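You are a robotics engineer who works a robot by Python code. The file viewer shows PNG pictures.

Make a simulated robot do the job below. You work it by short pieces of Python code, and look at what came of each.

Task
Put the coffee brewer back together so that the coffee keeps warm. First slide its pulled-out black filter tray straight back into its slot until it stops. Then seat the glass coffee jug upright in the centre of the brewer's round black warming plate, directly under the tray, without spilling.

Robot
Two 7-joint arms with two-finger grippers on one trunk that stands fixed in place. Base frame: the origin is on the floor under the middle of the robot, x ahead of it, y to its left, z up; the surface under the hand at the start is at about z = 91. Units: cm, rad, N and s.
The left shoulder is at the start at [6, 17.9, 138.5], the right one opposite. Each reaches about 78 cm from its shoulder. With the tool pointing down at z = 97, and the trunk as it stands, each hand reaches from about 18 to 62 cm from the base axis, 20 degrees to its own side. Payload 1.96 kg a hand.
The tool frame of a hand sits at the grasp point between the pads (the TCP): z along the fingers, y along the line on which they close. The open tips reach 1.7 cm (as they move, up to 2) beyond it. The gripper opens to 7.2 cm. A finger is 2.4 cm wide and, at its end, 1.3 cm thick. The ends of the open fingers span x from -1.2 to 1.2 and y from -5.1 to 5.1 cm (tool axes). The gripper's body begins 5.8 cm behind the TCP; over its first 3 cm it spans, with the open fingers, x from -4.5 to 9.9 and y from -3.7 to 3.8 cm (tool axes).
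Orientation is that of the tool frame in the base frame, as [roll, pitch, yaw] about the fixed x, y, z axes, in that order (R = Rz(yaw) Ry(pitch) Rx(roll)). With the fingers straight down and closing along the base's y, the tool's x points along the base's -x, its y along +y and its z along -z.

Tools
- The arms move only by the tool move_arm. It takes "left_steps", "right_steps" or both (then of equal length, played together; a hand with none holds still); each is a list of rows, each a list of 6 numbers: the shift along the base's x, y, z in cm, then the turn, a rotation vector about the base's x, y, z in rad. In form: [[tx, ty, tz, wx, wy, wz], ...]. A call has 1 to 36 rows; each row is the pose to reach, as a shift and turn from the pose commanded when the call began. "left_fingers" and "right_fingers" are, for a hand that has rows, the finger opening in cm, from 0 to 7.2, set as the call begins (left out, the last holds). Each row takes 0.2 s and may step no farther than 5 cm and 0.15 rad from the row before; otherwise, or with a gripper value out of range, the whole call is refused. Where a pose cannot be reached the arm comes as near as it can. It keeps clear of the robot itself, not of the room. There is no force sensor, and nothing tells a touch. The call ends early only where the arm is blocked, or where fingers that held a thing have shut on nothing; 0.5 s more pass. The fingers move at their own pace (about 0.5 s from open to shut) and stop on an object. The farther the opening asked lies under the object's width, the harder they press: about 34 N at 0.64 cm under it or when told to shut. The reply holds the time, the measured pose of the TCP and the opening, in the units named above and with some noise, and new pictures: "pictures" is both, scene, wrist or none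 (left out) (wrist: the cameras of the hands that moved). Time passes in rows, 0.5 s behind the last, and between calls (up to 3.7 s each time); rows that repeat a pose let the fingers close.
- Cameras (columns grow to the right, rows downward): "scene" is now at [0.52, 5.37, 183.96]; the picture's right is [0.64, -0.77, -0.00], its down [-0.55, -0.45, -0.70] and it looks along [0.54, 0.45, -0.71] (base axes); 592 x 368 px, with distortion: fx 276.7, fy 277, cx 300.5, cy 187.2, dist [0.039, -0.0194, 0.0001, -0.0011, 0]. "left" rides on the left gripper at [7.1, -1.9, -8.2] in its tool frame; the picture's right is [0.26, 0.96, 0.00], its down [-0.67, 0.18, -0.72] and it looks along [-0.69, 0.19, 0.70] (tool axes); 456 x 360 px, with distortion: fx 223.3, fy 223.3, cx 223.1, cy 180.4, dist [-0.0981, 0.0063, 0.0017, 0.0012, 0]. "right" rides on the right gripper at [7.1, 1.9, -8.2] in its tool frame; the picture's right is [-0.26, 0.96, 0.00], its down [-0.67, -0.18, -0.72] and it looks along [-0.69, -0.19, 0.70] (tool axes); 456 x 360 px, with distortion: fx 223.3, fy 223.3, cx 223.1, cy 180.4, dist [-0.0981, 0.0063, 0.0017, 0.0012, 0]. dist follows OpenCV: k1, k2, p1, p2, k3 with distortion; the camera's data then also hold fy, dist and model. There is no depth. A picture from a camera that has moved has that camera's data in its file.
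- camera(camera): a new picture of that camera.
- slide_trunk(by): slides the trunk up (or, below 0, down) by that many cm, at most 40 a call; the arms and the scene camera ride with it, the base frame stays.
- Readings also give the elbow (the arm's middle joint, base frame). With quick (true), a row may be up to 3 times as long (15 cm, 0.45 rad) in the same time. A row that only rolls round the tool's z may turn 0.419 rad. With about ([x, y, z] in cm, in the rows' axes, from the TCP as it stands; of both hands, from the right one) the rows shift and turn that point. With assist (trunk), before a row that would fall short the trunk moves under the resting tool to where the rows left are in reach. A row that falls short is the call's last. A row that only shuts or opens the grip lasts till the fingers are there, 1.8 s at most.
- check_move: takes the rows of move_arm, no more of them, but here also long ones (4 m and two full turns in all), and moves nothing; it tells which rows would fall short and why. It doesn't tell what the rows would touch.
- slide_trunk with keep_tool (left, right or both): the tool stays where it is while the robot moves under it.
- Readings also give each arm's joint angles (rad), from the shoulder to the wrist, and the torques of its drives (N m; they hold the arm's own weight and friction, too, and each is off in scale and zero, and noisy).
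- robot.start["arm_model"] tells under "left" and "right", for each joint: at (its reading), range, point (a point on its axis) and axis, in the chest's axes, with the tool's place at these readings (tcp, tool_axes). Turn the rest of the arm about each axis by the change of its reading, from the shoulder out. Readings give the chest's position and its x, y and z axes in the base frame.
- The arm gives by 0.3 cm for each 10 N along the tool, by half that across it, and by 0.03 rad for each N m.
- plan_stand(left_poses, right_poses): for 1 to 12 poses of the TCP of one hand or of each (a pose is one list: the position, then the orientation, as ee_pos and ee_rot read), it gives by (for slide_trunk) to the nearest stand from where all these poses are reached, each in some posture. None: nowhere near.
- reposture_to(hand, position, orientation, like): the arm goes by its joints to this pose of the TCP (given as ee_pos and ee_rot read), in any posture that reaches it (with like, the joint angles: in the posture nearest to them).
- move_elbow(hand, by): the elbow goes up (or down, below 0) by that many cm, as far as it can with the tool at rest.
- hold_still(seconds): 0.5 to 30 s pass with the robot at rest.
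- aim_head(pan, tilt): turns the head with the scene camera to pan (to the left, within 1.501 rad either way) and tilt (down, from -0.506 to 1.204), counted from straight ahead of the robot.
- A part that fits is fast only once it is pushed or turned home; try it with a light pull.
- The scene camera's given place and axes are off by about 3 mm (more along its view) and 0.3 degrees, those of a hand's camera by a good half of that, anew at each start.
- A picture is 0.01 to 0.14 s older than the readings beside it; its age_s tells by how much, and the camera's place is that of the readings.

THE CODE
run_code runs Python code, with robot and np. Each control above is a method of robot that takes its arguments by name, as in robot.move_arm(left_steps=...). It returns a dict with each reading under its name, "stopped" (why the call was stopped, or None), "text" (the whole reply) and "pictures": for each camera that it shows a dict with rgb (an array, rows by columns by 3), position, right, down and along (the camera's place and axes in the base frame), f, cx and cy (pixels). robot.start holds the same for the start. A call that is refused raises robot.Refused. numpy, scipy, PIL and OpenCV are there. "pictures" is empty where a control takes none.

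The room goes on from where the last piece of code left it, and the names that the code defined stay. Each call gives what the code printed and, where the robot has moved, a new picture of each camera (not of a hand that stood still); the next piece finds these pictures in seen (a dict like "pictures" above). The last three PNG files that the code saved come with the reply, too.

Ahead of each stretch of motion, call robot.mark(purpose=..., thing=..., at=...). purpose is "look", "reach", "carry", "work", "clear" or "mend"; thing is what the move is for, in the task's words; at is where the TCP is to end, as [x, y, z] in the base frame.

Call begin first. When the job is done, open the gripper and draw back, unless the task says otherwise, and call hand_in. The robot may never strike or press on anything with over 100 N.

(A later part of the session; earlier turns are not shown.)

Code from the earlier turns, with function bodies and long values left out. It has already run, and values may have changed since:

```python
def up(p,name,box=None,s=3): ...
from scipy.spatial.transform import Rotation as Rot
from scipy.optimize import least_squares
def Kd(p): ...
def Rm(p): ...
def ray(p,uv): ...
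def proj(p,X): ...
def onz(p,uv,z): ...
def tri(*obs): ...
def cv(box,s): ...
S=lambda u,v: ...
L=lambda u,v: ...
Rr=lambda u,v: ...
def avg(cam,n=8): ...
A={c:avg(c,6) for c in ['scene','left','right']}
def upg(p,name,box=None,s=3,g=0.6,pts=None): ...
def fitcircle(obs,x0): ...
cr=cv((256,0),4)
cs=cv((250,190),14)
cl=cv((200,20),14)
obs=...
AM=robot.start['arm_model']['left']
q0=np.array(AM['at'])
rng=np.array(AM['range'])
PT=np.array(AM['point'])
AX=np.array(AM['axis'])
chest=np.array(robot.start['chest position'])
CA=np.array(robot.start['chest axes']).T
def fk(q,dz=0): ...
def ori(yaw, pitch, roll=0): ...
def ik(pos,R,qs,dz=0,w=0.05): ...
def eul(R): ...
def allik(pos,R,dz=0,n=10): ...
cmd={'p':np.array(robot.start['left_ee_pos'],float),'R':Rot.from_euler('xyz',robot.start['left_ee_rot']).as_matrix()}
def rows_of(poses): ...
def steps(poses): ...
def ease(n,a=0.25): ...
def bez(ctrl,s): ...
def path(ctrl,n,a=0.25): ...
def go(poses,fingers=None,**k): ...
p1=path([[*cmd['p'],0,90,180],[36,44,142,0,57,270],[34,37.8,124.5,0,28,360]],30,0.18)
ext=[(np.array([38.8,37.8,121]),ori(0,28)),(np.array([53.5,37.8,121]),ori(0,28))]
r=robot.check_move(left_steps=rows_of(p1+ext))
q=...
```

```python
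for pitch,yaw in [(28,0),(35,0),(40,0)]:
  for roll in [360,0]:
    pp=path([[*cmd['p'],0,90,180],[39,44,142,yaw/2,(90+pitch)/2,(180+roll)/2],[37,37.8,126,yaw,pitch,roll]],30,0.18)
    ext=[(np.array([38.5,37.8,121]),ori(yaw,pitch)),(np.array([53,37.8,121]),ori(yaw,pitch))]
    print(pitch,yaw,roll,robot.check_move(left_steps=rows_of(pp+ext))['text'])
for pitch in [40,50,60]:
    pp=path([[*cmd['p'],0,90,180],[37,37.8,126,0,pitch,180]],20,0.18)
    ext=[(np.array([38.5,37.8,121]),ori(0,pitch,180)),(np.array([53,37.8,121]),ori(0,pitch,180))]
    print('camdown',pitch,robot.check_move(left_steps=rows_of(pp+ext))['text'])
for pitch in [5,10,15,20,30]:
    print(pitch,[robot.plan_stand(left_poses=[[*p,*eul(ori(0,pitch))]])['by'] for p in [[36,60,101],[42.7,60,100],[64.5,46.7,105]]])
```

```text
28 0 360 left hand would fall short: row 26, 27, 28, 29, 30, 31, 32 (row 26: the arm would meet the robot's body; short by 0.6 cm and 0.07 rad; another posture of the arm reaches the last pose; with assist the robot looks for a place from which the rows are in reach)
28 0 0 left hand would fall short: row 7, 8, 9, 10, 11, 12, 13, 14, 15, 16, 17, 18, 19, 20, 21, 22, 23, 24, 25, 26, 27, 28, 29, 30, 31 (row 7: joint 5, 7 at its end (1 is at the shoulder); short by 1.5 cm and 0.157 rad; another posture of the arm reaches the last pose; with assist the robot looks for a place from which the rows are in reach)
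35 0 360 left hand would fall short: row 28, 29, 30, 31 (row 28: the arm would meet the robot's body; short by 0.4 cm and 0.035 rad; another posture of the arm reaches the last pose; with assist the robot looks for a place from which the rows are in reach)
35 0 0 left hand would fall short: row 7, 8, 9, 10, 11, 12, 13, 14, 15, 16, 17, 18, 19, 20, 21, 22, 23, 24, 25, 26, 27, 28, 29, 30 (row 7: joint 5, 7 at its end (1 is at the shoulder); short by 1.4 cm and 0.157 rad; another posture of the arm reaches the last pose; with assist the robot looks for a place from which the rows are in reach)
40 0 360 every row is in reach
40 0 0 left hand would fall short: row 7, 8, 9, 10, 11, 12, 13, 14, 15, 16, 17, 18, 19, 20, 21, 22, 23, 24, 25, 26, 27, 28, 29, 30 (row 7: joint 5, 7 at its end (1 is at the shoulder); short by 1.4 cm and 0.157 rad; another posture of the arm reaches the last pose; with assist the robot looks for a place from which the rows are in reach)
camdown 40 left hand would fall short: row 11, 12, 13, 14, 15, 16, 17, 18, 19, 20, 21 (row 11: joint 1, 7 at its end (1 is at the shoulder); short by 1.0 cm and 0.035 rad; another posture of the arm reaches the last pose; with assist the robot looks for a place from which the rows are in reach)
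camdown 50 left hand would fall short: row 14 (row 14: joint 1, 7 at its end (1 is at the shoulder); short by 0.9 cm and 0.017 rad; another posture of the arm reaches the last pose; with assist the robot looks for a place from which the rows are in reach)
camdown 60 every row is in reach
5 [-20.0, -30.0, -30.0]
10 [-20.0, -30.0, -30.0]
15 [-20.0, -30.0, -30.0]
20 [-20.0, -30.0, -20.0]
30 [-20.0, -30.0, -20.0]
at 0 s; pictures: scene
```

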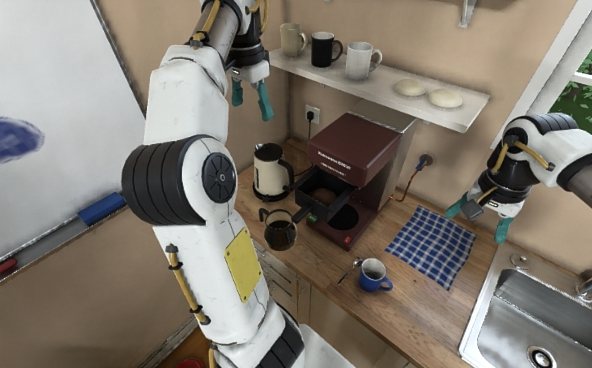

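```python
pre=np.array([36.0,37.8,124.5]);Rpre=ori(0,28)
qp,e=ik(pre,Rpre,np.array([1.75,0.8,0.79,2.43,2.14,0.62,-0.25]),0,0.3); print(qp,e)
for s in np.linspace(0,1,11):
    p,R,pts=fk(q0+(qp-q0)*s); print(p,'z',R[:,2],'cam',p+R@[9.9,-1.9,-7],'elbow',pts[3])
q=qp.copy()
seq=[([38.5,37.8,121],28,0),([46,37.8,121],28,0),([53,37.8,121],28,0),([45,40,122],25,0),([38,50,124],18,0),([34,60,126],10,0),([34,60,101],10,-25),([42.7,60,100],10,-25),([42.7,55,108],10,-25),([45,47,108],10,-25),([55,47,108],10,-25),([64.5,46.7,105],10,-25)]
for p,pi,dz in seq:
    q,e=ik(np.array(p,float),ori(0,pi),q,dz); print(p,q,round(e,2),fk(q,dz)[2][3])
```

```text
[1.76 0.49 0.77 2.53 1.98 0.67 0.1 ] 0.010491227713452716
[ 32.98  45.01 156.22] z [ 0.  0. -1.] cam [ 23.07  43.1  163.2 ] elbow [  8.89  28.21 163.52]
[ 34.44  48.88 151.68] z [ 0.04  0.13 -0.99] cam [ 24.11  48.45 158.29] elbow [  8.64  28.74 163.32]
[ 35.38  52.22 147.26] z [ 0.08  0.25 -0.97] cam [ 25.23  53.58 154.03] elbow [  8.37  29.26 163.11]
[ 36.01  54.71 142.99] z [ 0.14  0.34 -0.93] cam [ 26.75  57.94 150.37] elbow [  8.08  29.77 162.9 ]
[ 36.49  56.14 138.88] z [ 0.21  0.41 -0.89] cam [ 28.81  60.93 147.16] elbow [  7.77  30.26 162.67]
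[ 36.9   56.29 134.96] z [ 0.31  0.44 -0.84] cam [ 31.3   62.07 144.23] elbow [  7.44  30.74 162.44]
[ 37.23  55.05 131.34] z [ 0.43  0.43 -0.8 ] cam [ 33.84  61.05 141.49] elbow [  7.09  31.21 162.21]
[ 37.42  52.4  128.19] z [ 0.55  0.37 -0.75] cam [ 35.89  57.86 139.08] elbow [  6.73  31.66 161.96]
[ 37.35  48.45 125.8 ] z [ 0.68  0.27 -0.69] cam [ 36.9   52.8  137.27] elbow [  6.34  32.09 161.71]
[ 36.9   43.44 124.48] z [ 0.79  0.14 -0.6 ] cam [ 36.47  46.5  136.36] elbow [  5.95  32.51 161.45]
[ 36.01  37.81 124.5 ] z [ 0.88 -0.   -0.47] cam [ 34.47  39.71 136.53] elbow [  5.53  32.91 161.19]
[38.5, 37.8, 121] [ 1.68  0.72  0.75  2.44  2.16  0.61 -0.17] 0.0 [  6.13  37.74 157.1 ]
[46, 37.8, 121] [ 1.38  0.77  0.69  2.24  2.35  0.57 -0.16] 0.0 [ 12.07  37.69 156.14]
[53, 37.8, 121] [ 1.07  0.8   0.54  2.    2.4   0.53 -0.02] 0.0 [ 17.88  35.75 155.23]
[45, 40, 122] [ 1.54  0.82  0.78  2.22  2.21  0.55 -0.14] 0.0 [  8.99  39.24 155.09]
[38, 50, 124] [1.9  0.93 0.82 2.06 1.47 0.61 0.35] 0.0 [  0.86  40.43 152.84]
[34, 60, 126] [2.07 1.21 0.96 1.68 0.86 0.71 0.82] 0.0 [ -4.05  41.97 146.18]
[34, 60, 101] [2.07 1.21 0.96 1.68 0.86 0.71 0.82] 0.0 [ -4.05  41.97 121.18]
[42.7, 60, 100] [1.86 1.34 1.02 1.53 0.85 0.57 0.84] 0.0 [  1.18  44.28 117.97]
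[42.7, 55, 108] [1.92 0.99 1.04 1.82 1.24 0.57 0.71] 0.0 [  0.74  40.95 126.94]
[45, 47, 108] [1.89 0.87 1.08 2.08 1.73 0.53 0.28] 0.0 [  2.04  39.43 129.64]
[55, 47, 108] [1.58 1.05 1.09 1.78 1.87 0.35 0.16] 0.0 [  8.77  42.17 125.45]
[64.5, 46.7, 105] [1.3  1.37 1.18 1.37 1.73 0.16 0.12] 0.0 [ 16.13  42.8  117.54]
at 0 s; pictures: none, as the robot has not moved
```

```python
pre=np.array([36.5,37.8,126.0]);Rpre=ori(0,32)
qp,e=ik(pre,Rpre,qp,0,0.3); print(qp,e)
robot.mark(purpose='reach',thing='filter tray',at=[38.8,37.8,121])
try:
    r=robot.reposture_to(hand='left',position=pre.tolist(),orientation=eul(Rpre).tolist(),like=qp.tolist())
    print(r['text']); cmd['p'],cmd['R']=pre,Rpre
except robot.Refused as ex: print('refused',ex)
```

```text
[1.62 0.32 0.69 2.52 1.92 0.66 0.32] 0.010092479786823493
time_s: 3.5
left_ee_pos: [36.69, 38.02, 125.77]
left_ee_rot: [3.137, -1.011, 0.004]
left_grip_width: 7.16
left_joint angles: [1.574, 0.311, 0.637, 2.517, 1.929, 0.675, 0.325]
left_joint torques: [-0.07, -7.05, 1.25, -4.27, 0.17, 0.92, -0.05]
left_elbow: [8.06, 28.78, 163.25]
right_ee_pos: [46.44, 0.96, 141.95]
right_ee_rot: [-3.139, -0.001, -3.14]
right_grip_width: 7.2
right_joint angles: [0.37, 0.679, 1.267, 1.367, 2.499, -1.545, -2.304]
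right_joint torques: [-0.48, -7.47, 4.81, -5.82, 0.06, 0.03, 0.17]
right_elbow: [23.73, -21.24, 159.02]
trunk travel left (down, up): [-93.0, 6.0]
chest position: [0.18, 0.15, 138.48]
chest axes: [[1.0, 0.0, -0.0014], [0.0, 1.0, -0.001], [0.0014, 0.001, 1.0]]
head pan, tilt: [0.693, 0.792]
at 4 s; pictures: scene, left
```

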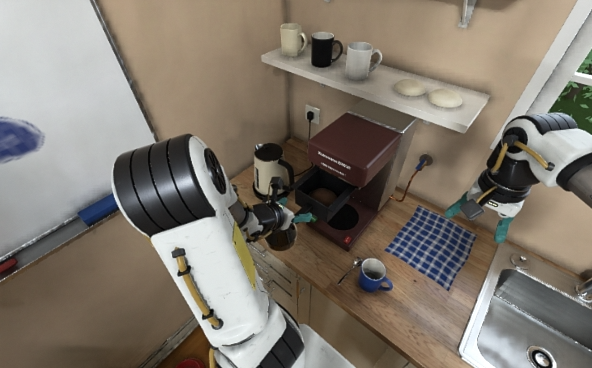

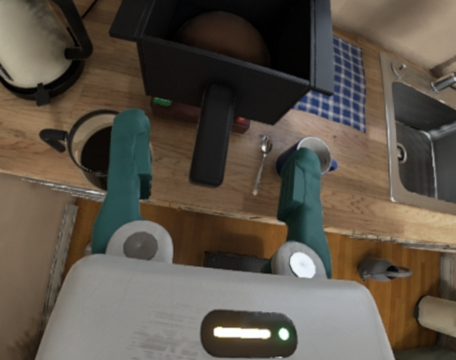

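```python
B={c:avg(c,5) for c in ['scene','left']}
print({k:v for k,v in B['left'].items() if k!='rgb'})
upg(B['left'],'a.png',(100,0,350,210),5,0.5)
upg(B['left'],'b.png',(20,80,160,200),8,0.6)
```

```text
{'position': array([ 33.29,  39.93, 136.1 ]), 'right': array([ 0.14, -0.96,  0.22]), 'down': array([-0.96, -0.18, -0.19]), 'along': array([ 0.22, -0.19, -0.96]), 'f': 223.3, 'cx': 223.1, 'cy': 180.4, 'fy': 223.3, 'dist': array([-0.1 ,  0.01,  0.  ,  0.  ,  0.  ]), 'model': 'radial', 'age_s': 0.024}
at 4 s; pictures: a.png, b.png
```

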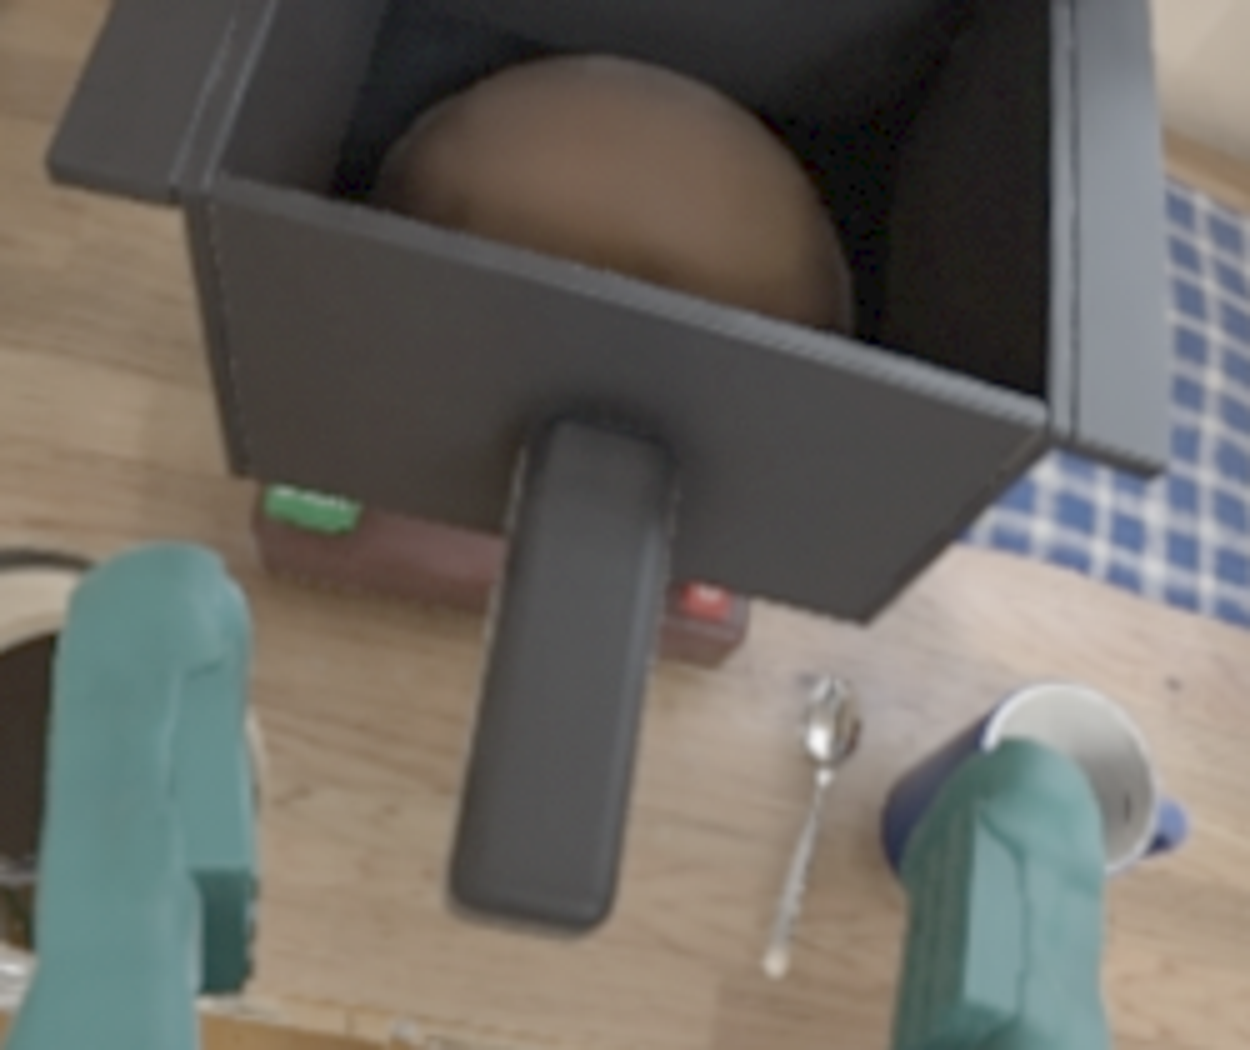

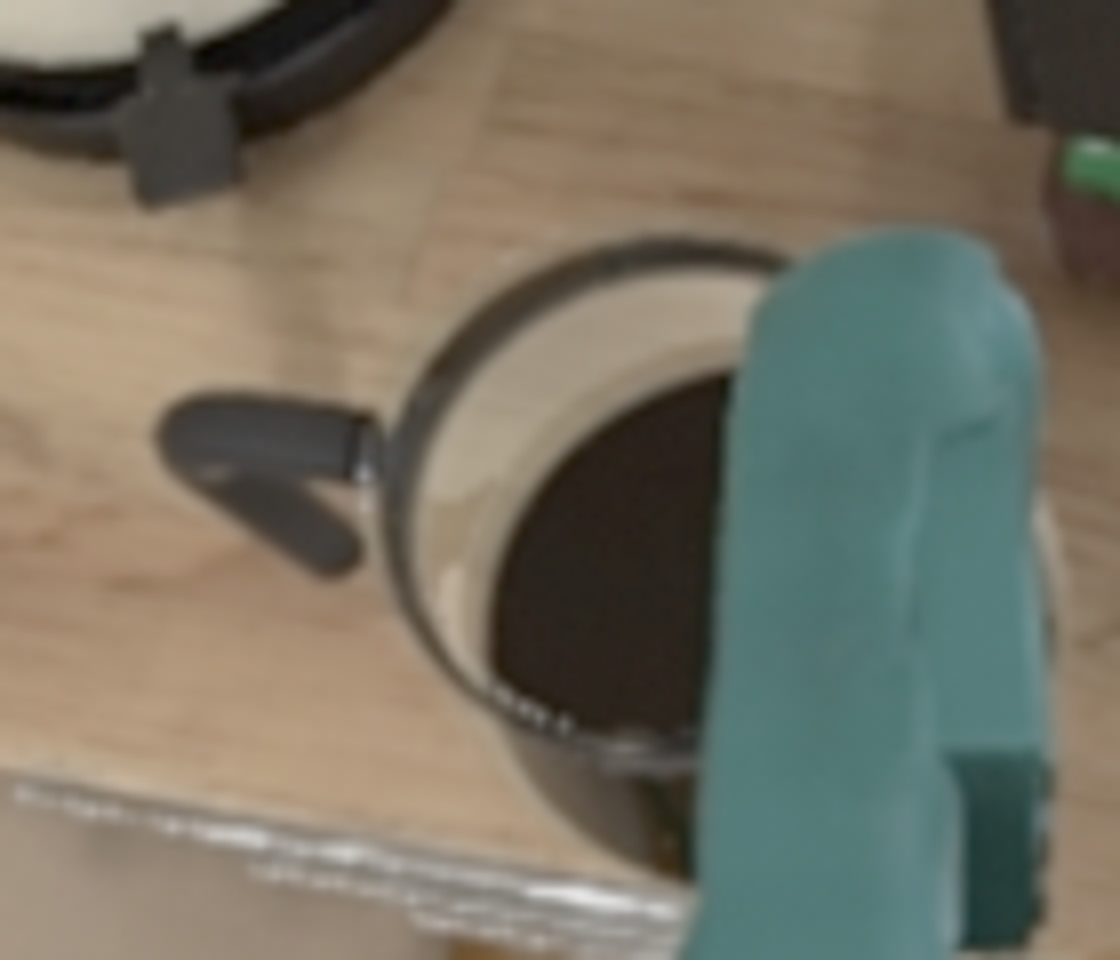

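```python
L1=lambda u,v:(A['left'],cv((110,20),8)(u,v))
L2=lambda u,v:(B['left'],cv((100,0),5)(u,v))
S1=lambda u,v:(A['scene'],cv((280,150),10)(u,v))
for n,o in dict(
 flangeR=[L1(125,432),L2(1165,468),S1(528,616)],
 botR=[L1(278,357),L2(865,625),S1(472,722)],
 botL=[L1(745,467),L2(233,476),S1(155,532)],
 hend=[L1(535,118),L2(528,912),S1(143,702)],
 hroot=[L1(495,462),L2(605,425),S1(295,548)],
 spoon=[L1(240,12),L2(775,962),S(594,970)],
).items(): print(n,*tri(*o[:2]),*tri(*o))
print('flangeL',tri(L2(48,168),S1(105,362)))
for z in [123.5,124]:
    print([onz(*L2(*q),z) for q in [(48,165),(112,0),(1165,465),(1150,0)]])
for z in [117.3,117.8]:
    print([onz(*L2(*q),z) for q in [(233,476),(865,625)]])
for z in [121,121.5]:
    print([onz(*L2(*q),z) for q in [(450,890),(612,905),(520,470),(672,490)]])
```

```text
flangeR [ 44.06  30.25 124.  ] [1.08, 2.44] [ 44.21  30.17 123.95] [1.52, 1.93, 0.69]
botR [ 44.33  31.84 116.96] [0.89, 1.69] [ 44.39  31.87 117.28] [1.59, 2.31, 1.34]
botL [ 43.28  43.92 119.05] [0.58, 1.44] [ 43.94  43.97 117.87] [0.79, 3.59, 0.87]
hend [ 36.86  37.77 118.77] [1.23, 2.65] [ 36.43  37.99 121.34] [1.88, 3.68, 1.19]
hroot [ 43.31  38.31 122.54] [0.76, 2.0] [ 43.93  38.15 121.48] [1.07, 3.02, 0.3]
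spoon [44.24 20.81 82.36] [0.73, 0.84] [42.58 23.47 91.04] [2.02, 1.78, 1.18]
flangeL (array([ 45.57,  46.97, 122.35]), [0.54, 0.09])
[array([ 44.55,  46.38, 123.5 ]), array([ 47.7,  46.5, 123.5]), array([ 44.7 ,  29.96, 123.5 ]), array([ 55.41,  29.87, 123.5 ])]
[array([ 44.11,  46.12, 124.  ]), array([ 47.13,  46.24, 124.  ]), array([ 44.25,  30.36, 124.  ]), array([ 54.54,  30.27, 124.  ])]
[array([ 44.18,  44.4 , 117.3 ]), array([ 44.24,  32.11, 117.3 ])]
[array([ 43.89,  44.28, 117.8 ]), array([ 43.95,  32.32, 117.8 ])]
[array([ 36.59,  39.32, 121.  ]), array([ 36.81,  37.05, 121.  ]), array([ 43.25,  39.45, 121.  ]), array([ 43.57,  37.07, 121.  ])]
[array([ 36.48,  39.34, 121.5 ]), array([ 36.69,  37.14, 121.5 ]), array([ 42.92,  39.47, 121.5 ]), array([ 43.23,  37.16, 121.5 ])]
at 4 s; pictures: none, as the robot has not moved
```

```python
cmd['p']=np.array(r['left_ee_pos'],float)
p2=path([[*cmd['p'],0,32,0],[39,38.15,120.9,0,27,0]],7,0.35)
ext=[(np.array([54,38.15,120.9]),ori(0,27))]
c=robot.check_move(left_steps=rows_of(p2+ext))['text'];print(c)
if c.startswith('every'):
    r=go(p2,4.5)
```

```text
every row is in reach
time_s: 6.0
left_ee_pos: [38.76, 37.9, 120.95]
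left_ee_rot: [3.14, -1.099, 0.003]
left_grip_width: 4.47
left_joint angles: [1.464, 0.623, 0.546, 2.438, 2.143, 0.759, -0.047]
left_joint torques: [-0.03, -9.85, 2.49, -2.43, 0.01, 1.1, -0.09]
left_elbow: [9.71, 35.56, 158.81]
right_ee_pos: [46.45, 0.96, 141.95]
right_ee_rot: [-3.139, -0.001, -3.14]
right_grip_width: 7.2
right_joint angles: [0.372, 0.677, 1.267, 1.368, 2.499, -1.545, -2.304]
right_joint torques: [-0.05, -7.65, 5.13, -5.46, 0.12, 0.03, 0.15]
right_elbow: [23.73, -21.24, 159.02]
left joints allow a turn about the tool's z of: [3.142, -4.189]
trunk travel left (down, up): [-93.0, 6.0]
chest position: [0.19, 0.17, 138.48]
chest axes: [[1.0, 0.0, -0.0015], [0.0, 1.0, -0.0011], [0.0015, 0.0011, 1.0]]
head pan, tilt: [0.693, 0.791]
stopped: None cmd [ 39.    38.15 120.9 ] err [-0.24 -0.25  0.05] rot err deg [-0.04  0.03  0.09]
at 6 s; pictures: scene, left
```

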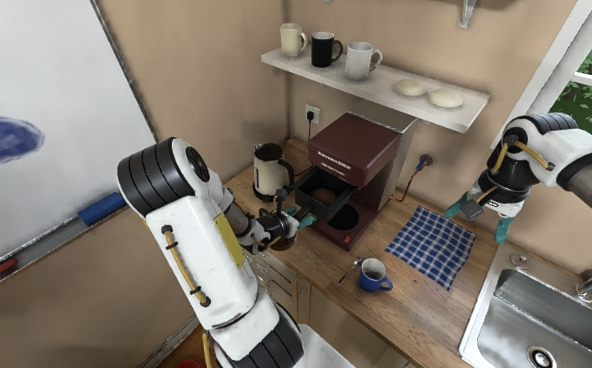

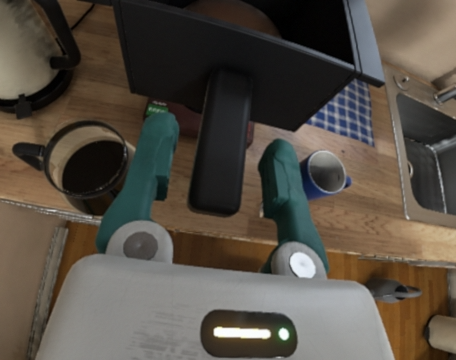

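```python
cmd['p']=np.array([38.81,37.93,121.05])
C={c:avg(c,5) for c in ['scene','left']}
print(C['left']['position'])
def box(c0,c1,n=12):
    out=[]
    for ax in range(3):
        o=[a for a in range(3) if a!=ax]
        for i in (0,1):
            for j in (0,1):
                for t in np.linspace(0,1,n):
                    p=np.zeros(3);p[ax]=c0[ax]+(c1[ax]-c0[ax])*t;p[o[0]]=(c0,c1)[i][o[0]];p[o[1]]=(c0,c1)[j][o[1]];out.append(p)
    return np.array(out)
upg(C['left'],'a.png',(100,0,400,240),4,0.5,np.r_[box([36.4,37.0,120.2],[44.1,39.4,121.7]),box([44.1,32.1,117.6],[56.2,44.3,124],25)])
upg(C['left'],'b.png',(0,100,150,230),8,0.6)
upg(C['scene'],'c.png',(260,170,370,260),9,0.6)
```

```text
[ 34.64  39.84 131.09]
at 6 s; pictures: a.png, b.png, c.png
```

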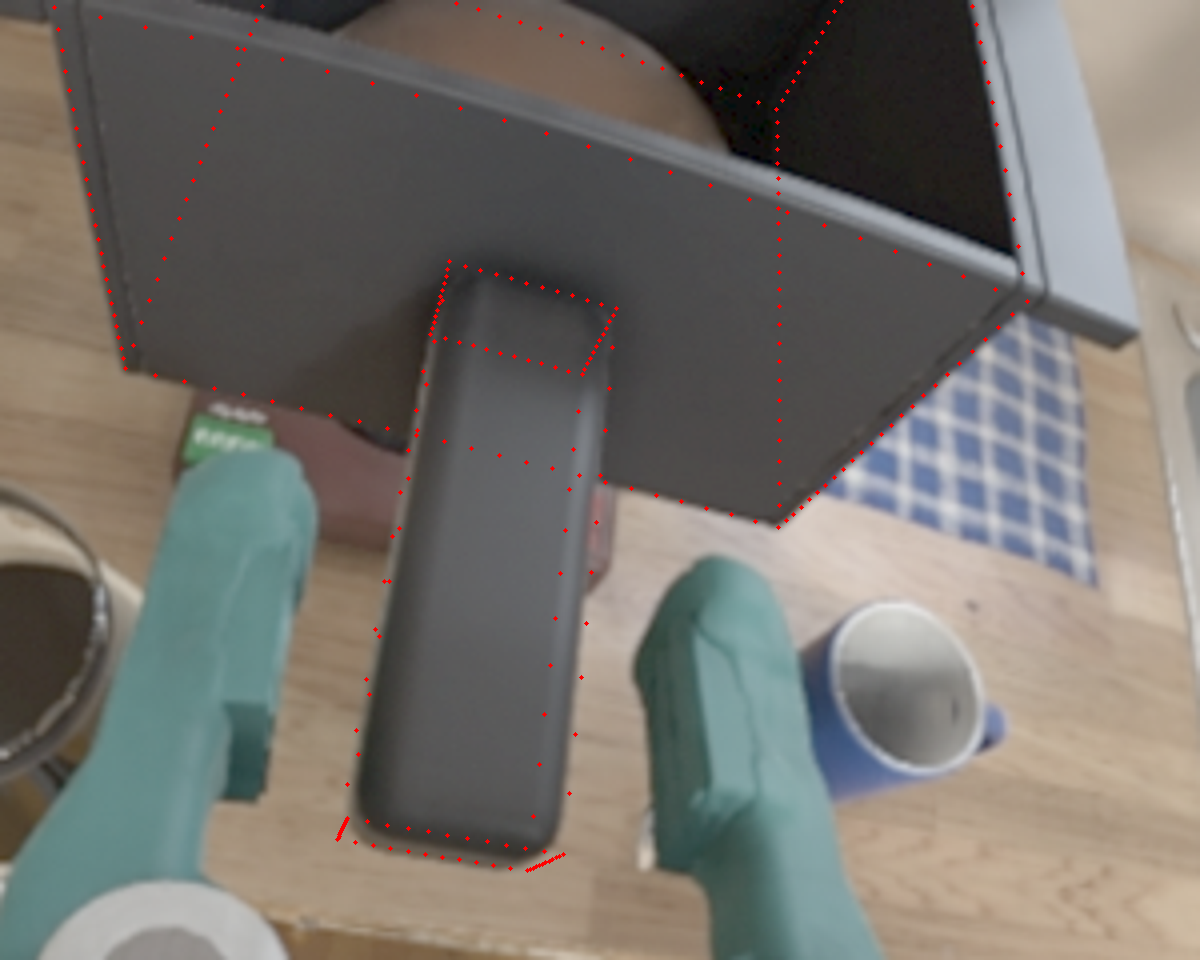

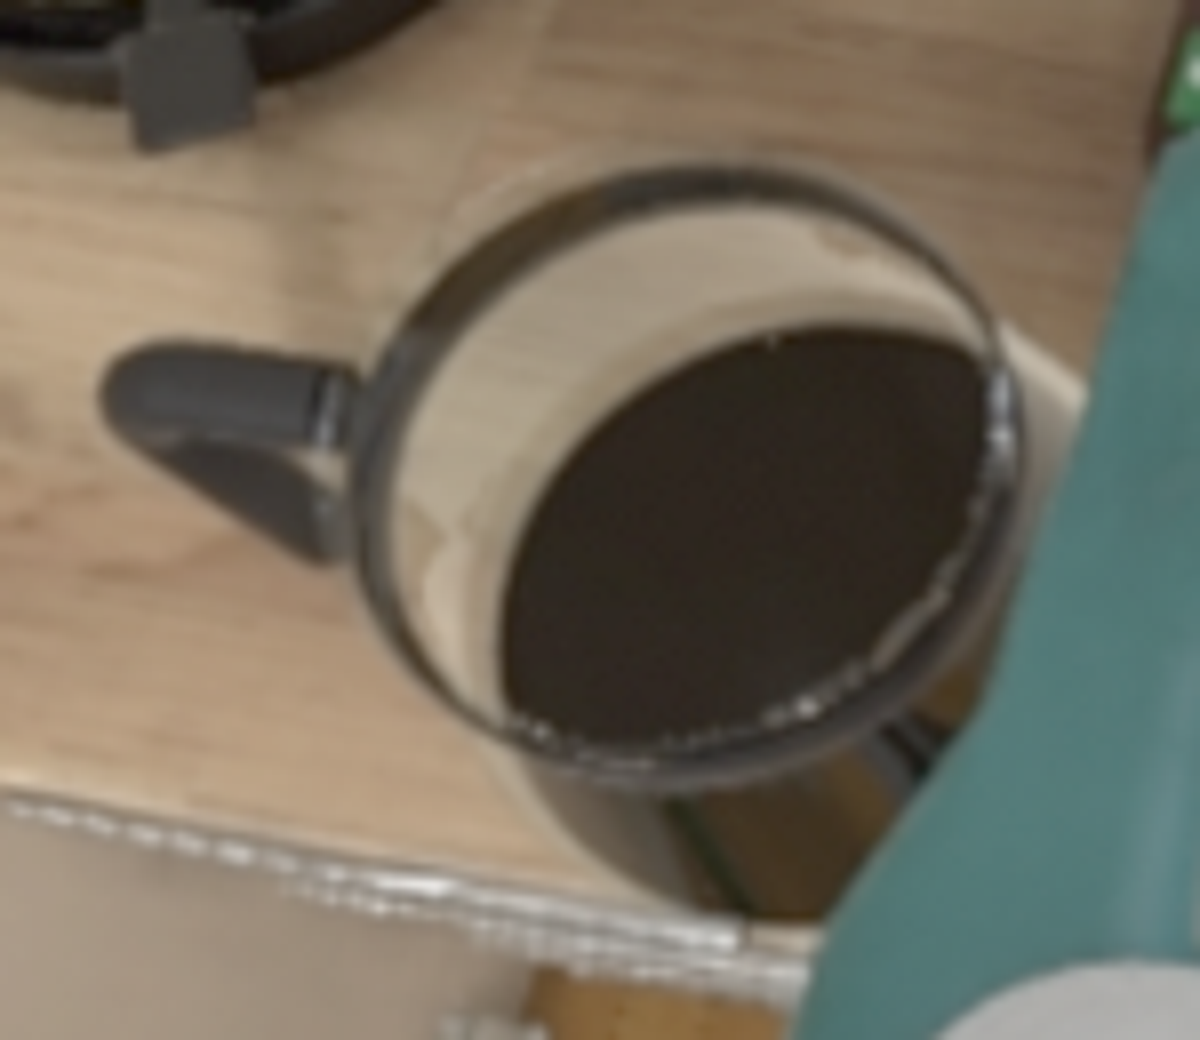

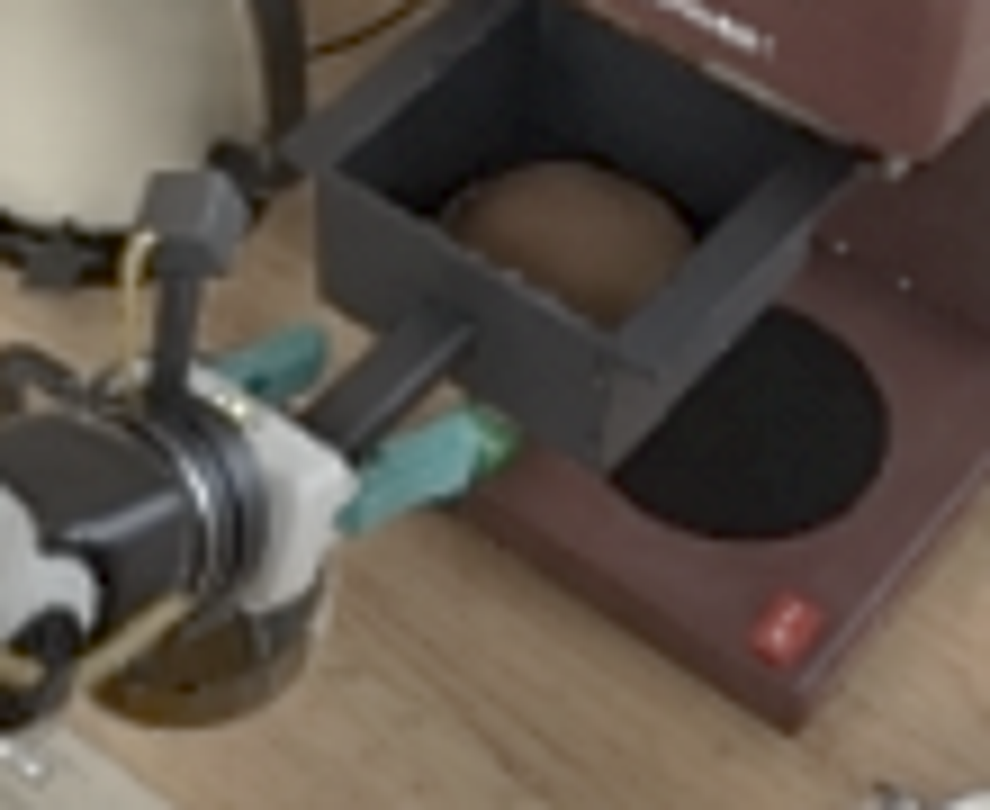

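```python
g=(np.array([38.81,38.15,121.0]),ori(0,27))
r=go([g,g,g],1.85)
```

```text
time_s: 6.9
left_ee_pos: [38.83, 38.04, 121.11]
left_ee_rot: [3.139, -1.099, 0.005]
left_grip_width: 2.4
left_joint angles: [1.468, 0.627, 0.545, 2.431, 2.131, 0.756, -0.038]
left_joint torques: [0.9, -9.5, 1.32, -4.23, 0.28, 0.99, -0.03]
left_elbow: [9.82, 35.8, 158.7]
right_ee_pos: [46.37, 0.74, 142.02]
right_ee_rot: [-3.139, -0.001, -3.14]
right_grip_width: 7.2
right_joint angles: [0.37, 0.677, 1.267, 1.368, 2.499, -1.545, -2.304]
right_joint torques: [-0.47, -7.49, 4.96, -5.85, 0.06, 0.01, 0.16]
right_elbow: [23.73, -21.24, 159.02]
left joints allow a turn about the tool's z of: [3.142, -4.189]
trunk travel left (down, up): [-93.0, 6.0]
chest position: [0.31, 0.08, 138.48]
chest axes: [[1.0, -0.0001, -0.0015], [0.0001, 1.0, -0.0005], [0.0015, 0.0005, 1.0]]
head pan, tilt: [0.693, 0.792]
stopped: None cmd [ 38.81  38.15 121.  ] err [ 0.02 -0.11  0.11] rot err deg [-0.07  0.03  0.15]
at 7 s; pictures: scene, left
```

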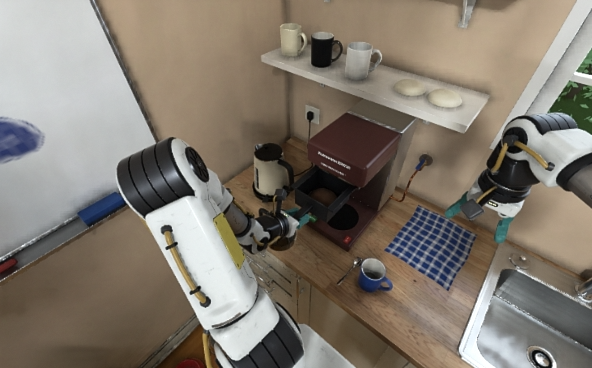

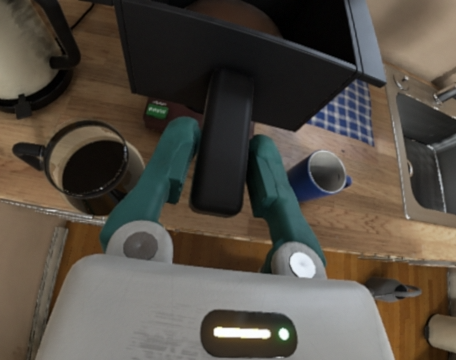

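```python
robot.mark(purpose='work',thing='filter tray',at=[53.3,38.1,121])
p3=path([[*cmd['p'],0,27,0],[51.3,38.1,121.05,0,27,0]],15,0.3)
r=go(p3)
```

```text
time_s: 10.1
left_ee_pos: [51.24, 37.94, 121.0]
left_ee_rot: [3.138, -1.092, 0.006]
left_grip_width: 2.4
left_joint angles: [1.169, 0.792, 0.595, 2.075, 2.391, 0.555, -0.073]
left_joint torques: [0.86, -12.4, 2.65, -5.56, 0.34, 1.34, -0.15]
left_elbow: [15.97, 36.77, 155.48]
right_ee_pos: [46.36, 0.75, 142.02]
right_ee_rot: [-3.139, -0.001, -3.14]
right_grip_width: 7.2
right_joint angles: [0.372, 0.677, 1.267, 1.368, 2.499, -1.545, -2.304]
right_joint torques: [-0.24, -7.36, 5.16, -5.76, 0.07, 0.0, 0.13]
right_elbow: [23.73, -21.24, 159.02]
left joints allow a turn about the tool's z of: [3.491, -3.84]
trunk travel left (down, up): [-93.0, 6.0]
chest position: [0.33, 0.09, 138.47]
chest axes: [[1.0, 0.0, -0.0016], [0.0, 1.0, -0.0005], [0.0016, 0.0005, 1.0]]
head pan, tilt: [0.693, 0.792]
stopped: None cmd [ 51.3   38.1  121.05] err [-0.06 -0.16 -0.05] rot err deg [-0.1   0.43  0.16]
at 10 s; pictures: scene, left
```

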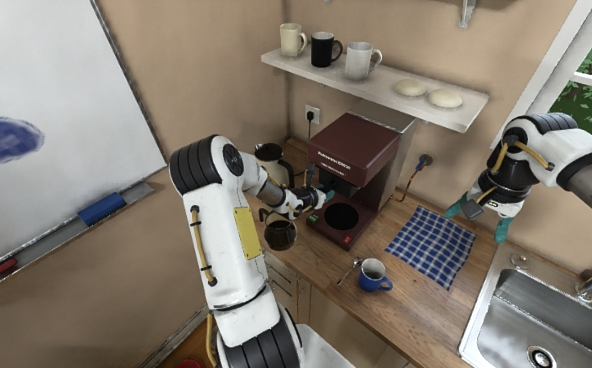

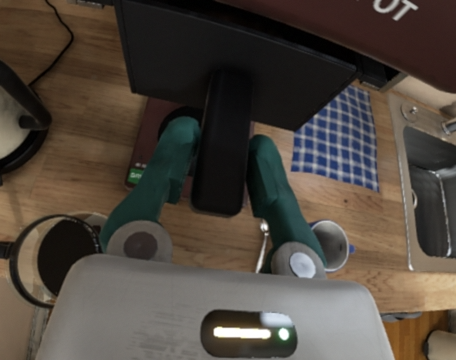

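```python
def jac(q):
    p0,R0,_=fk(q);J=np.zeros((6,7))
    for i in range(7):
        d=np.array(q,float);d[i]+=1e-4;p,R,_=fk(d)
        J[:3,i]=(p-p0)/1e-4/100;J[3:,i]=Rot.from_matrix(R@R0.T).as_rotvec()/1e-4
    return J
def dF(r,r0):
    J=jac(np.array(r['left_joint angles']))
    return np.linalg.lstsq(J[:3].T,np.array(r['left_joint torques'])-np.array(r0['left_joint torques']),rcond=None)[0]
def goq(poses,fingers=None,**k):
    if fingers is not None: k['left_fingers']=fingers
    r=robot.move_arm(left_steps=rows_of(poses),**k)
    cmd['p'],cmd['R']=np.array(poses[-1][0],float),poses[-1][1]
    print('t',r['time_s'],'stopped:',r['stopped'],'pos',r['left_ee_pos'],'err',np.array(r['left_ee_pos'])-cmd['p'],'rot err deg',np.degrees(Rot.from_matrix(Rot.from_euler('xyz',r['left_ee_rot']).as_matrix()@cmd['R'].T).as_rotvec()),'grip',r['left_grip_width'],'\n   q',r['left_joint angles'],'tau',r['left_joint torques'],'elbow',r['left_elbow'],'chest',r['chest position'])
    return r
rb=r
for x,n in [(53.1,4),(53.8,2)]:
    r=goq(path([[*cmd['p'],0,27,0],[x,38.07,121.05,0,27,0]],n,0.2))
    F=dF(r,rb);print('dF',F)
    if r['stopped'] or F[0]>10 or cmd['p'][0]-r['left_ee_pos'][0]>0.35: break
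```

```text
t 11.3 stopped: None pos [53.12, 38.11, 121.04] err [ 0.02  0.04 -0.01] rot err deg [-0.1   0.43  0.16] grip 2.4 
   q [1.124, 0.817, 0.592, 2.014, 2.416, 0.525, -0.073] tau [0.19, -13.43, 4.02, -6.33, 0.11, 1.68, -0.04] elbow [17.18, 36.53, 154.79] chest [0.21, 0.08, 138.5]
dF [ 1.44 -0.85  2.65]
t 12.1 stopped: None pos [53.83, 37.92, 121.14] err [ 0.03 -0.15  0.09] rot err deg [-0.1   0.43  0.16] grip 2.4 
   q [1.108, 0.829, 0.59, 1.988, 2.421, 0.513, -0.072] tau [-0.31, -14.16, 4.55, -6.11, 0.12, 1.75, -0.08] elbow [17.62, 36.61, 154.77] chest [0.24, 0.07, 138.5]
dF [-0.14 -2.18  4.9 ]
at 12 s; pictures: scene, left
```

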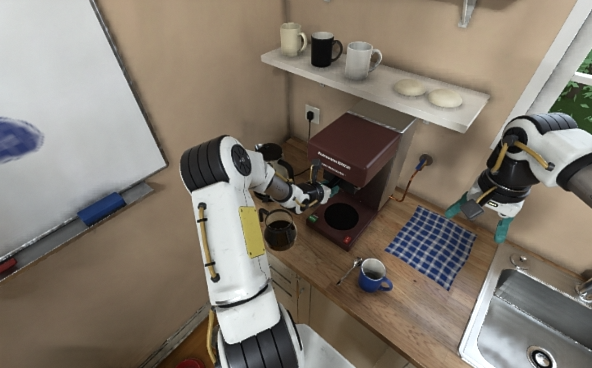

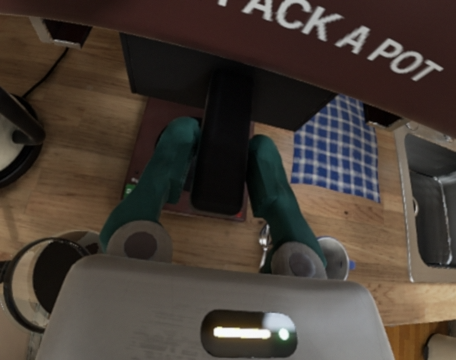

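```python
D={c:avg(c,5) for c in ['scene','left','right']}
dx=15.0
tr=lambda dx:np.r_[box([36.4+dx,37.0,120.2],[44.1+dx,39.4,121.7]),box([44.1+dx,32.1,117.6],[56.2+dx,44.3,124],25)]
upg(D['left'],'a.png',(100,0,400,240),4,0.45,tr(dx))
upg(D['right'],'b.png',(330,0,456,260),5,0.5,tr(dx))
upg(D['scene'],'c.png',(280,140,400,260),9,0.6)
```

```text
at 12 s; pictures: a.png, b.png, c.png
```

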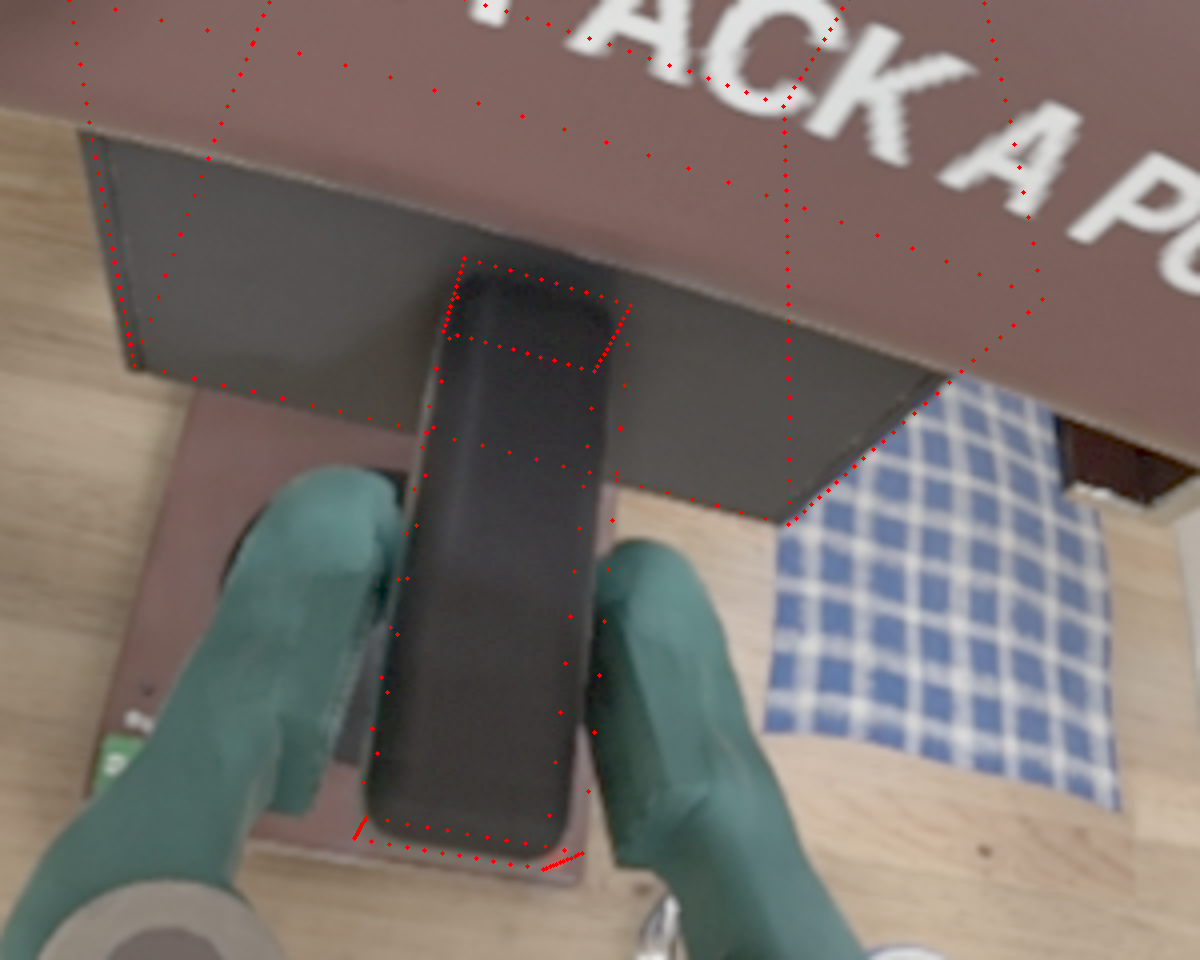

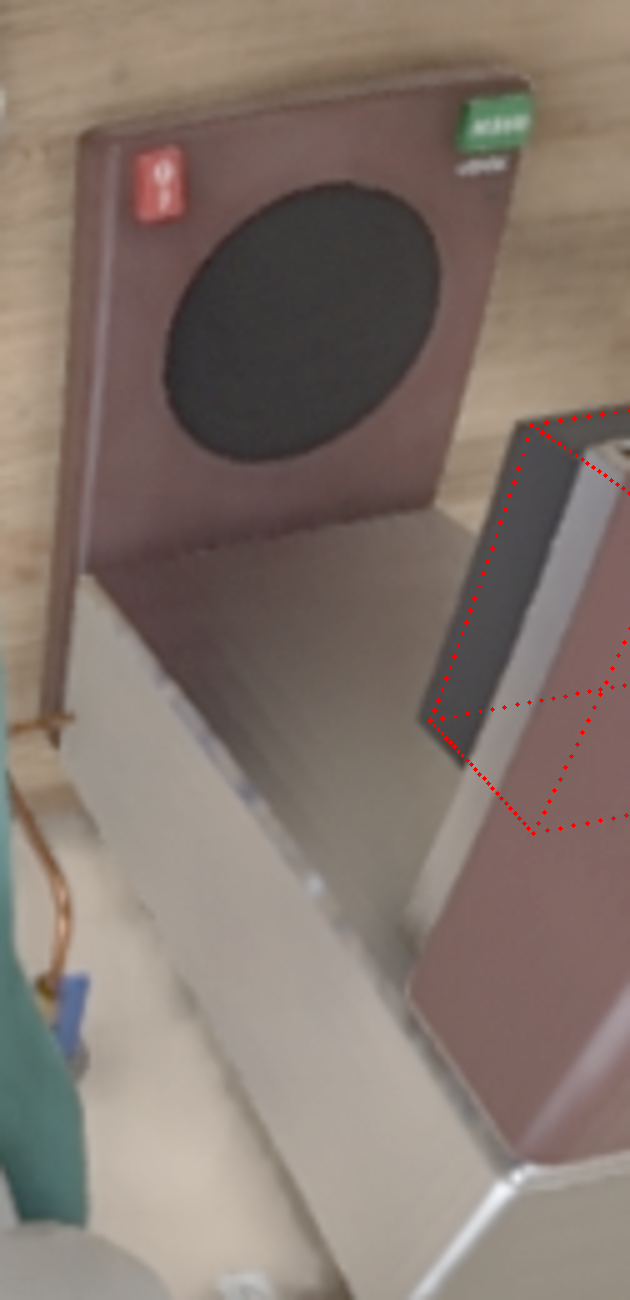

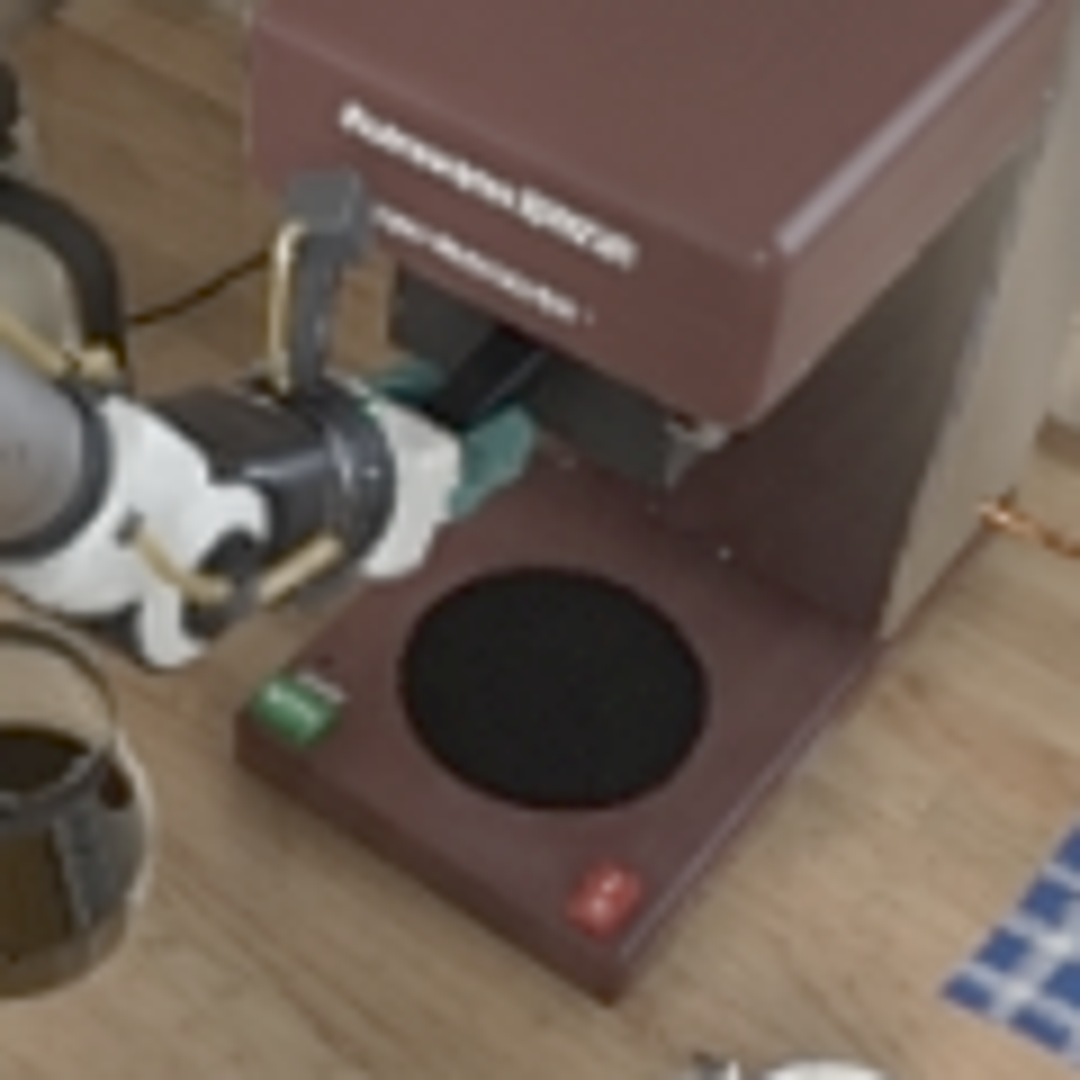

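```python
rb=r
for x in [54.5,55.1,55.7]:
    r=goq(path([[*cmd['p'],0,27,0],[x,38.07,121.05,0,27,0]],2,0.2))
    F=dF(r,rb);print('dF',F)
    if r['stopped'] or F[0]>7 or cmd['p'][0]-r['left_ee_pos'][0]>0.3: break
```

```text
t 12.9 stopped: None pos [53.84, 37.92, 121.14] err [-0.66 -0.15  0.09] rot err deg [-0.15  0.43  0.06] grip 2.4 
   q [1.094, 0.838, 0.588, 1.969, 2.424, 0.499, -0.07] tau [-1.17, -16.15, 7.13, -9.42, 0.14, 2.94, 0.02] elbow [17.48, 36.86, 154.42] chest [-0.21, 0.12, 138.53]
dF [8.72 1.42 2.97]
at 13 s; pictures: scene, right
```

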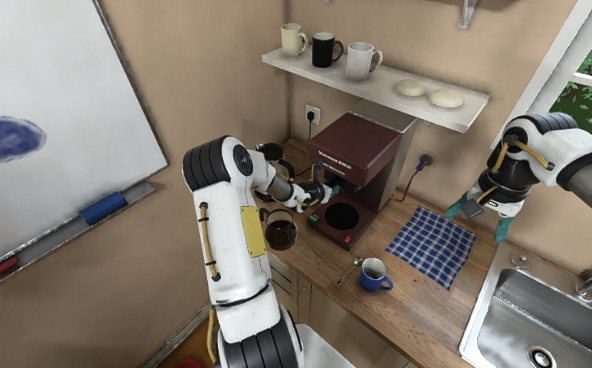

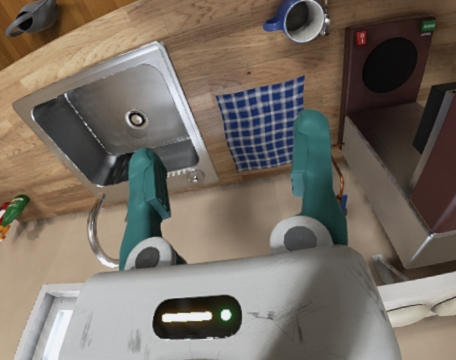

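```python
from scipy.ndimage import map_coordinates
def edge_pts(p,c,z,r0,angs,ch=0):
    im=p['rgb'][...,ch].astype(float);out=[]
    for a in angs:
        rr=np.linspace(r0-1.4,r0+1.4,57)
        uv=proj(p,np.c_[c[0]+rr*np.cos(a),c[1]+rr*np.sin(a),np.full_like(rr,z)])
        v=map_coordinates(im,[uv[:,1],uv[:,0]],order=1)
        lo,hi=v[:8].mean(),v[-8:].mean();i=np.argmax(v>(lo+hi)/2)
        out.append((p,uv[i]))
    return out
angs=np.linspace(0,2*np.pi,36,endpoint=False)
es=edge_pts(D['scene'],[64.7,37.4],96.5,6.7,angs);er=edge_pts(D['right'],[64.7,37.2],96.5,6.7,angs)
def fitz(obs,z):
    X=np.array([onz(p,uv,z)[:2] for p,uv in obs])
    s=least_squares(lambda x:np.linalg.norm(X-x[:2],axis=1)-x[2],[*X.mean(0),6],loss='soft_l1',f_scale=0.1);return s.x,round(np.std(s.fun),2)
for z in [95,95.5,96,96.5]: print(z,fitz(es,z),fitz(er,z))
print(fitcircle(es+er,[64,38,96,6]))
S2=lambda u,v:(A['scene'],cv((250,190),14)(u,v))
L0=lambda u,v:(A['left'],cv((200,20),14)(u,v))
LB=lambda u,v:(B['left'],cv((20,80),8)(u,v))
LC=lambda u,v:(C['left'],cv((0,100),8)(u,v))
print('knee',tri(S2(160,285),L0(970,685),LB(200,435),LC(150,395)))
print('end',tri(S2(162,425),L0(945,580),LB(330,548)))
print('root',tri(L0(800,667),LB(355,447),LC(315,408)))
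obs=[S2(*q) for q in [(218,430),(265,340),(340,292),(420,280),(510,308),(580,378),(585,490),(500,560),(400,580),(300,555),(240,500)]]
obs+=[L0(*q) for q in [(258,640),(300,755),(390,828),(500,852),(620,825),(725,735),(772,610),(745,450),(650,345),(530,315),(400,345),(290,450)]]
oc=[LC(*q) for q in [(372,500),(420,340),(560,215),(720,182),(880,225),(985,335),(1005,480),(930,640),(800,740),(640,775),(490,730),(395,620)]]
print('rim',fitcircle(obs+oc,[43,51,104,5]),fitz(oc,103.5))
print('green',tri(S1(327,683),(A['right'],cv((330,0),8)(797,196)),(C['left'],cv((100,0),4)(228,440)),(B['left'],cv((100,0),5)(312,495))))
print('knot',tri(S(975,955),L(42,348),L2(1174,683),(C['left'],cv((100,0),4)(972,605)),(D['left'],cv((100,0),4)(985,851))))
print('cloth',tri(S(826,800),L(250,448),Rr(192,298),(D['left'],cv((100,0),4)(765,732))))
```

```text
95 (array([65.98, 38.11,  7.09]), np.float64(0.06)) (array([65.3, 38. ,  7.1]), np.float64(0.05))
95.5 (array([65.61, 37.93,  7.05]), np.float64(0.06)) (array([65.06, 37.68,  7.03]), np.float64(0.05))
96 (array([65.24, 37.74,  7.01]), np.float64(0.06)) (array([64.83, 37.36,  6.97]), np.float64(0.05))
96.5 (array([64.87, 37.56,  6.97]), np.float64(0.06)) (array([64.59, 37.04,  6.9 ]), np.float64(0.04))
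(array([65.04, 37.55, 95.99,  6.99]), np.float64(0.20622941968470018))
knee (array([ 42.7 ,  60.16, 103.37]), [0.89, 1.53, 1.7, 0.97])
end (array([42.54, 60.71, 96.92]), [0.59, 1.2, 1.69])
root (array([ 42.61,  56.73, 104.83]), [0.49, 0.77, 0.78])
rim (array([ 43.21,  51.44, 103.71,   4.81]), np.float64(0.18028394450273758)) (array([43.36, 51.72,  4.8 ]), np.float64(0.07))
green (array([56.93, 46.3 , 95.42]), [0.76, 1.49, 0.97, 1.05])
knot (array([60.91,  3.53, 90.92]), [0.67, 1.64, 0.8, 0.66, 0.29])
cloth (array([64.91, 17.42, 91.27]), [1.47, 1.43, 0.66, 1.21])
at 13 s; pictures: none, as the robot has not moved
```

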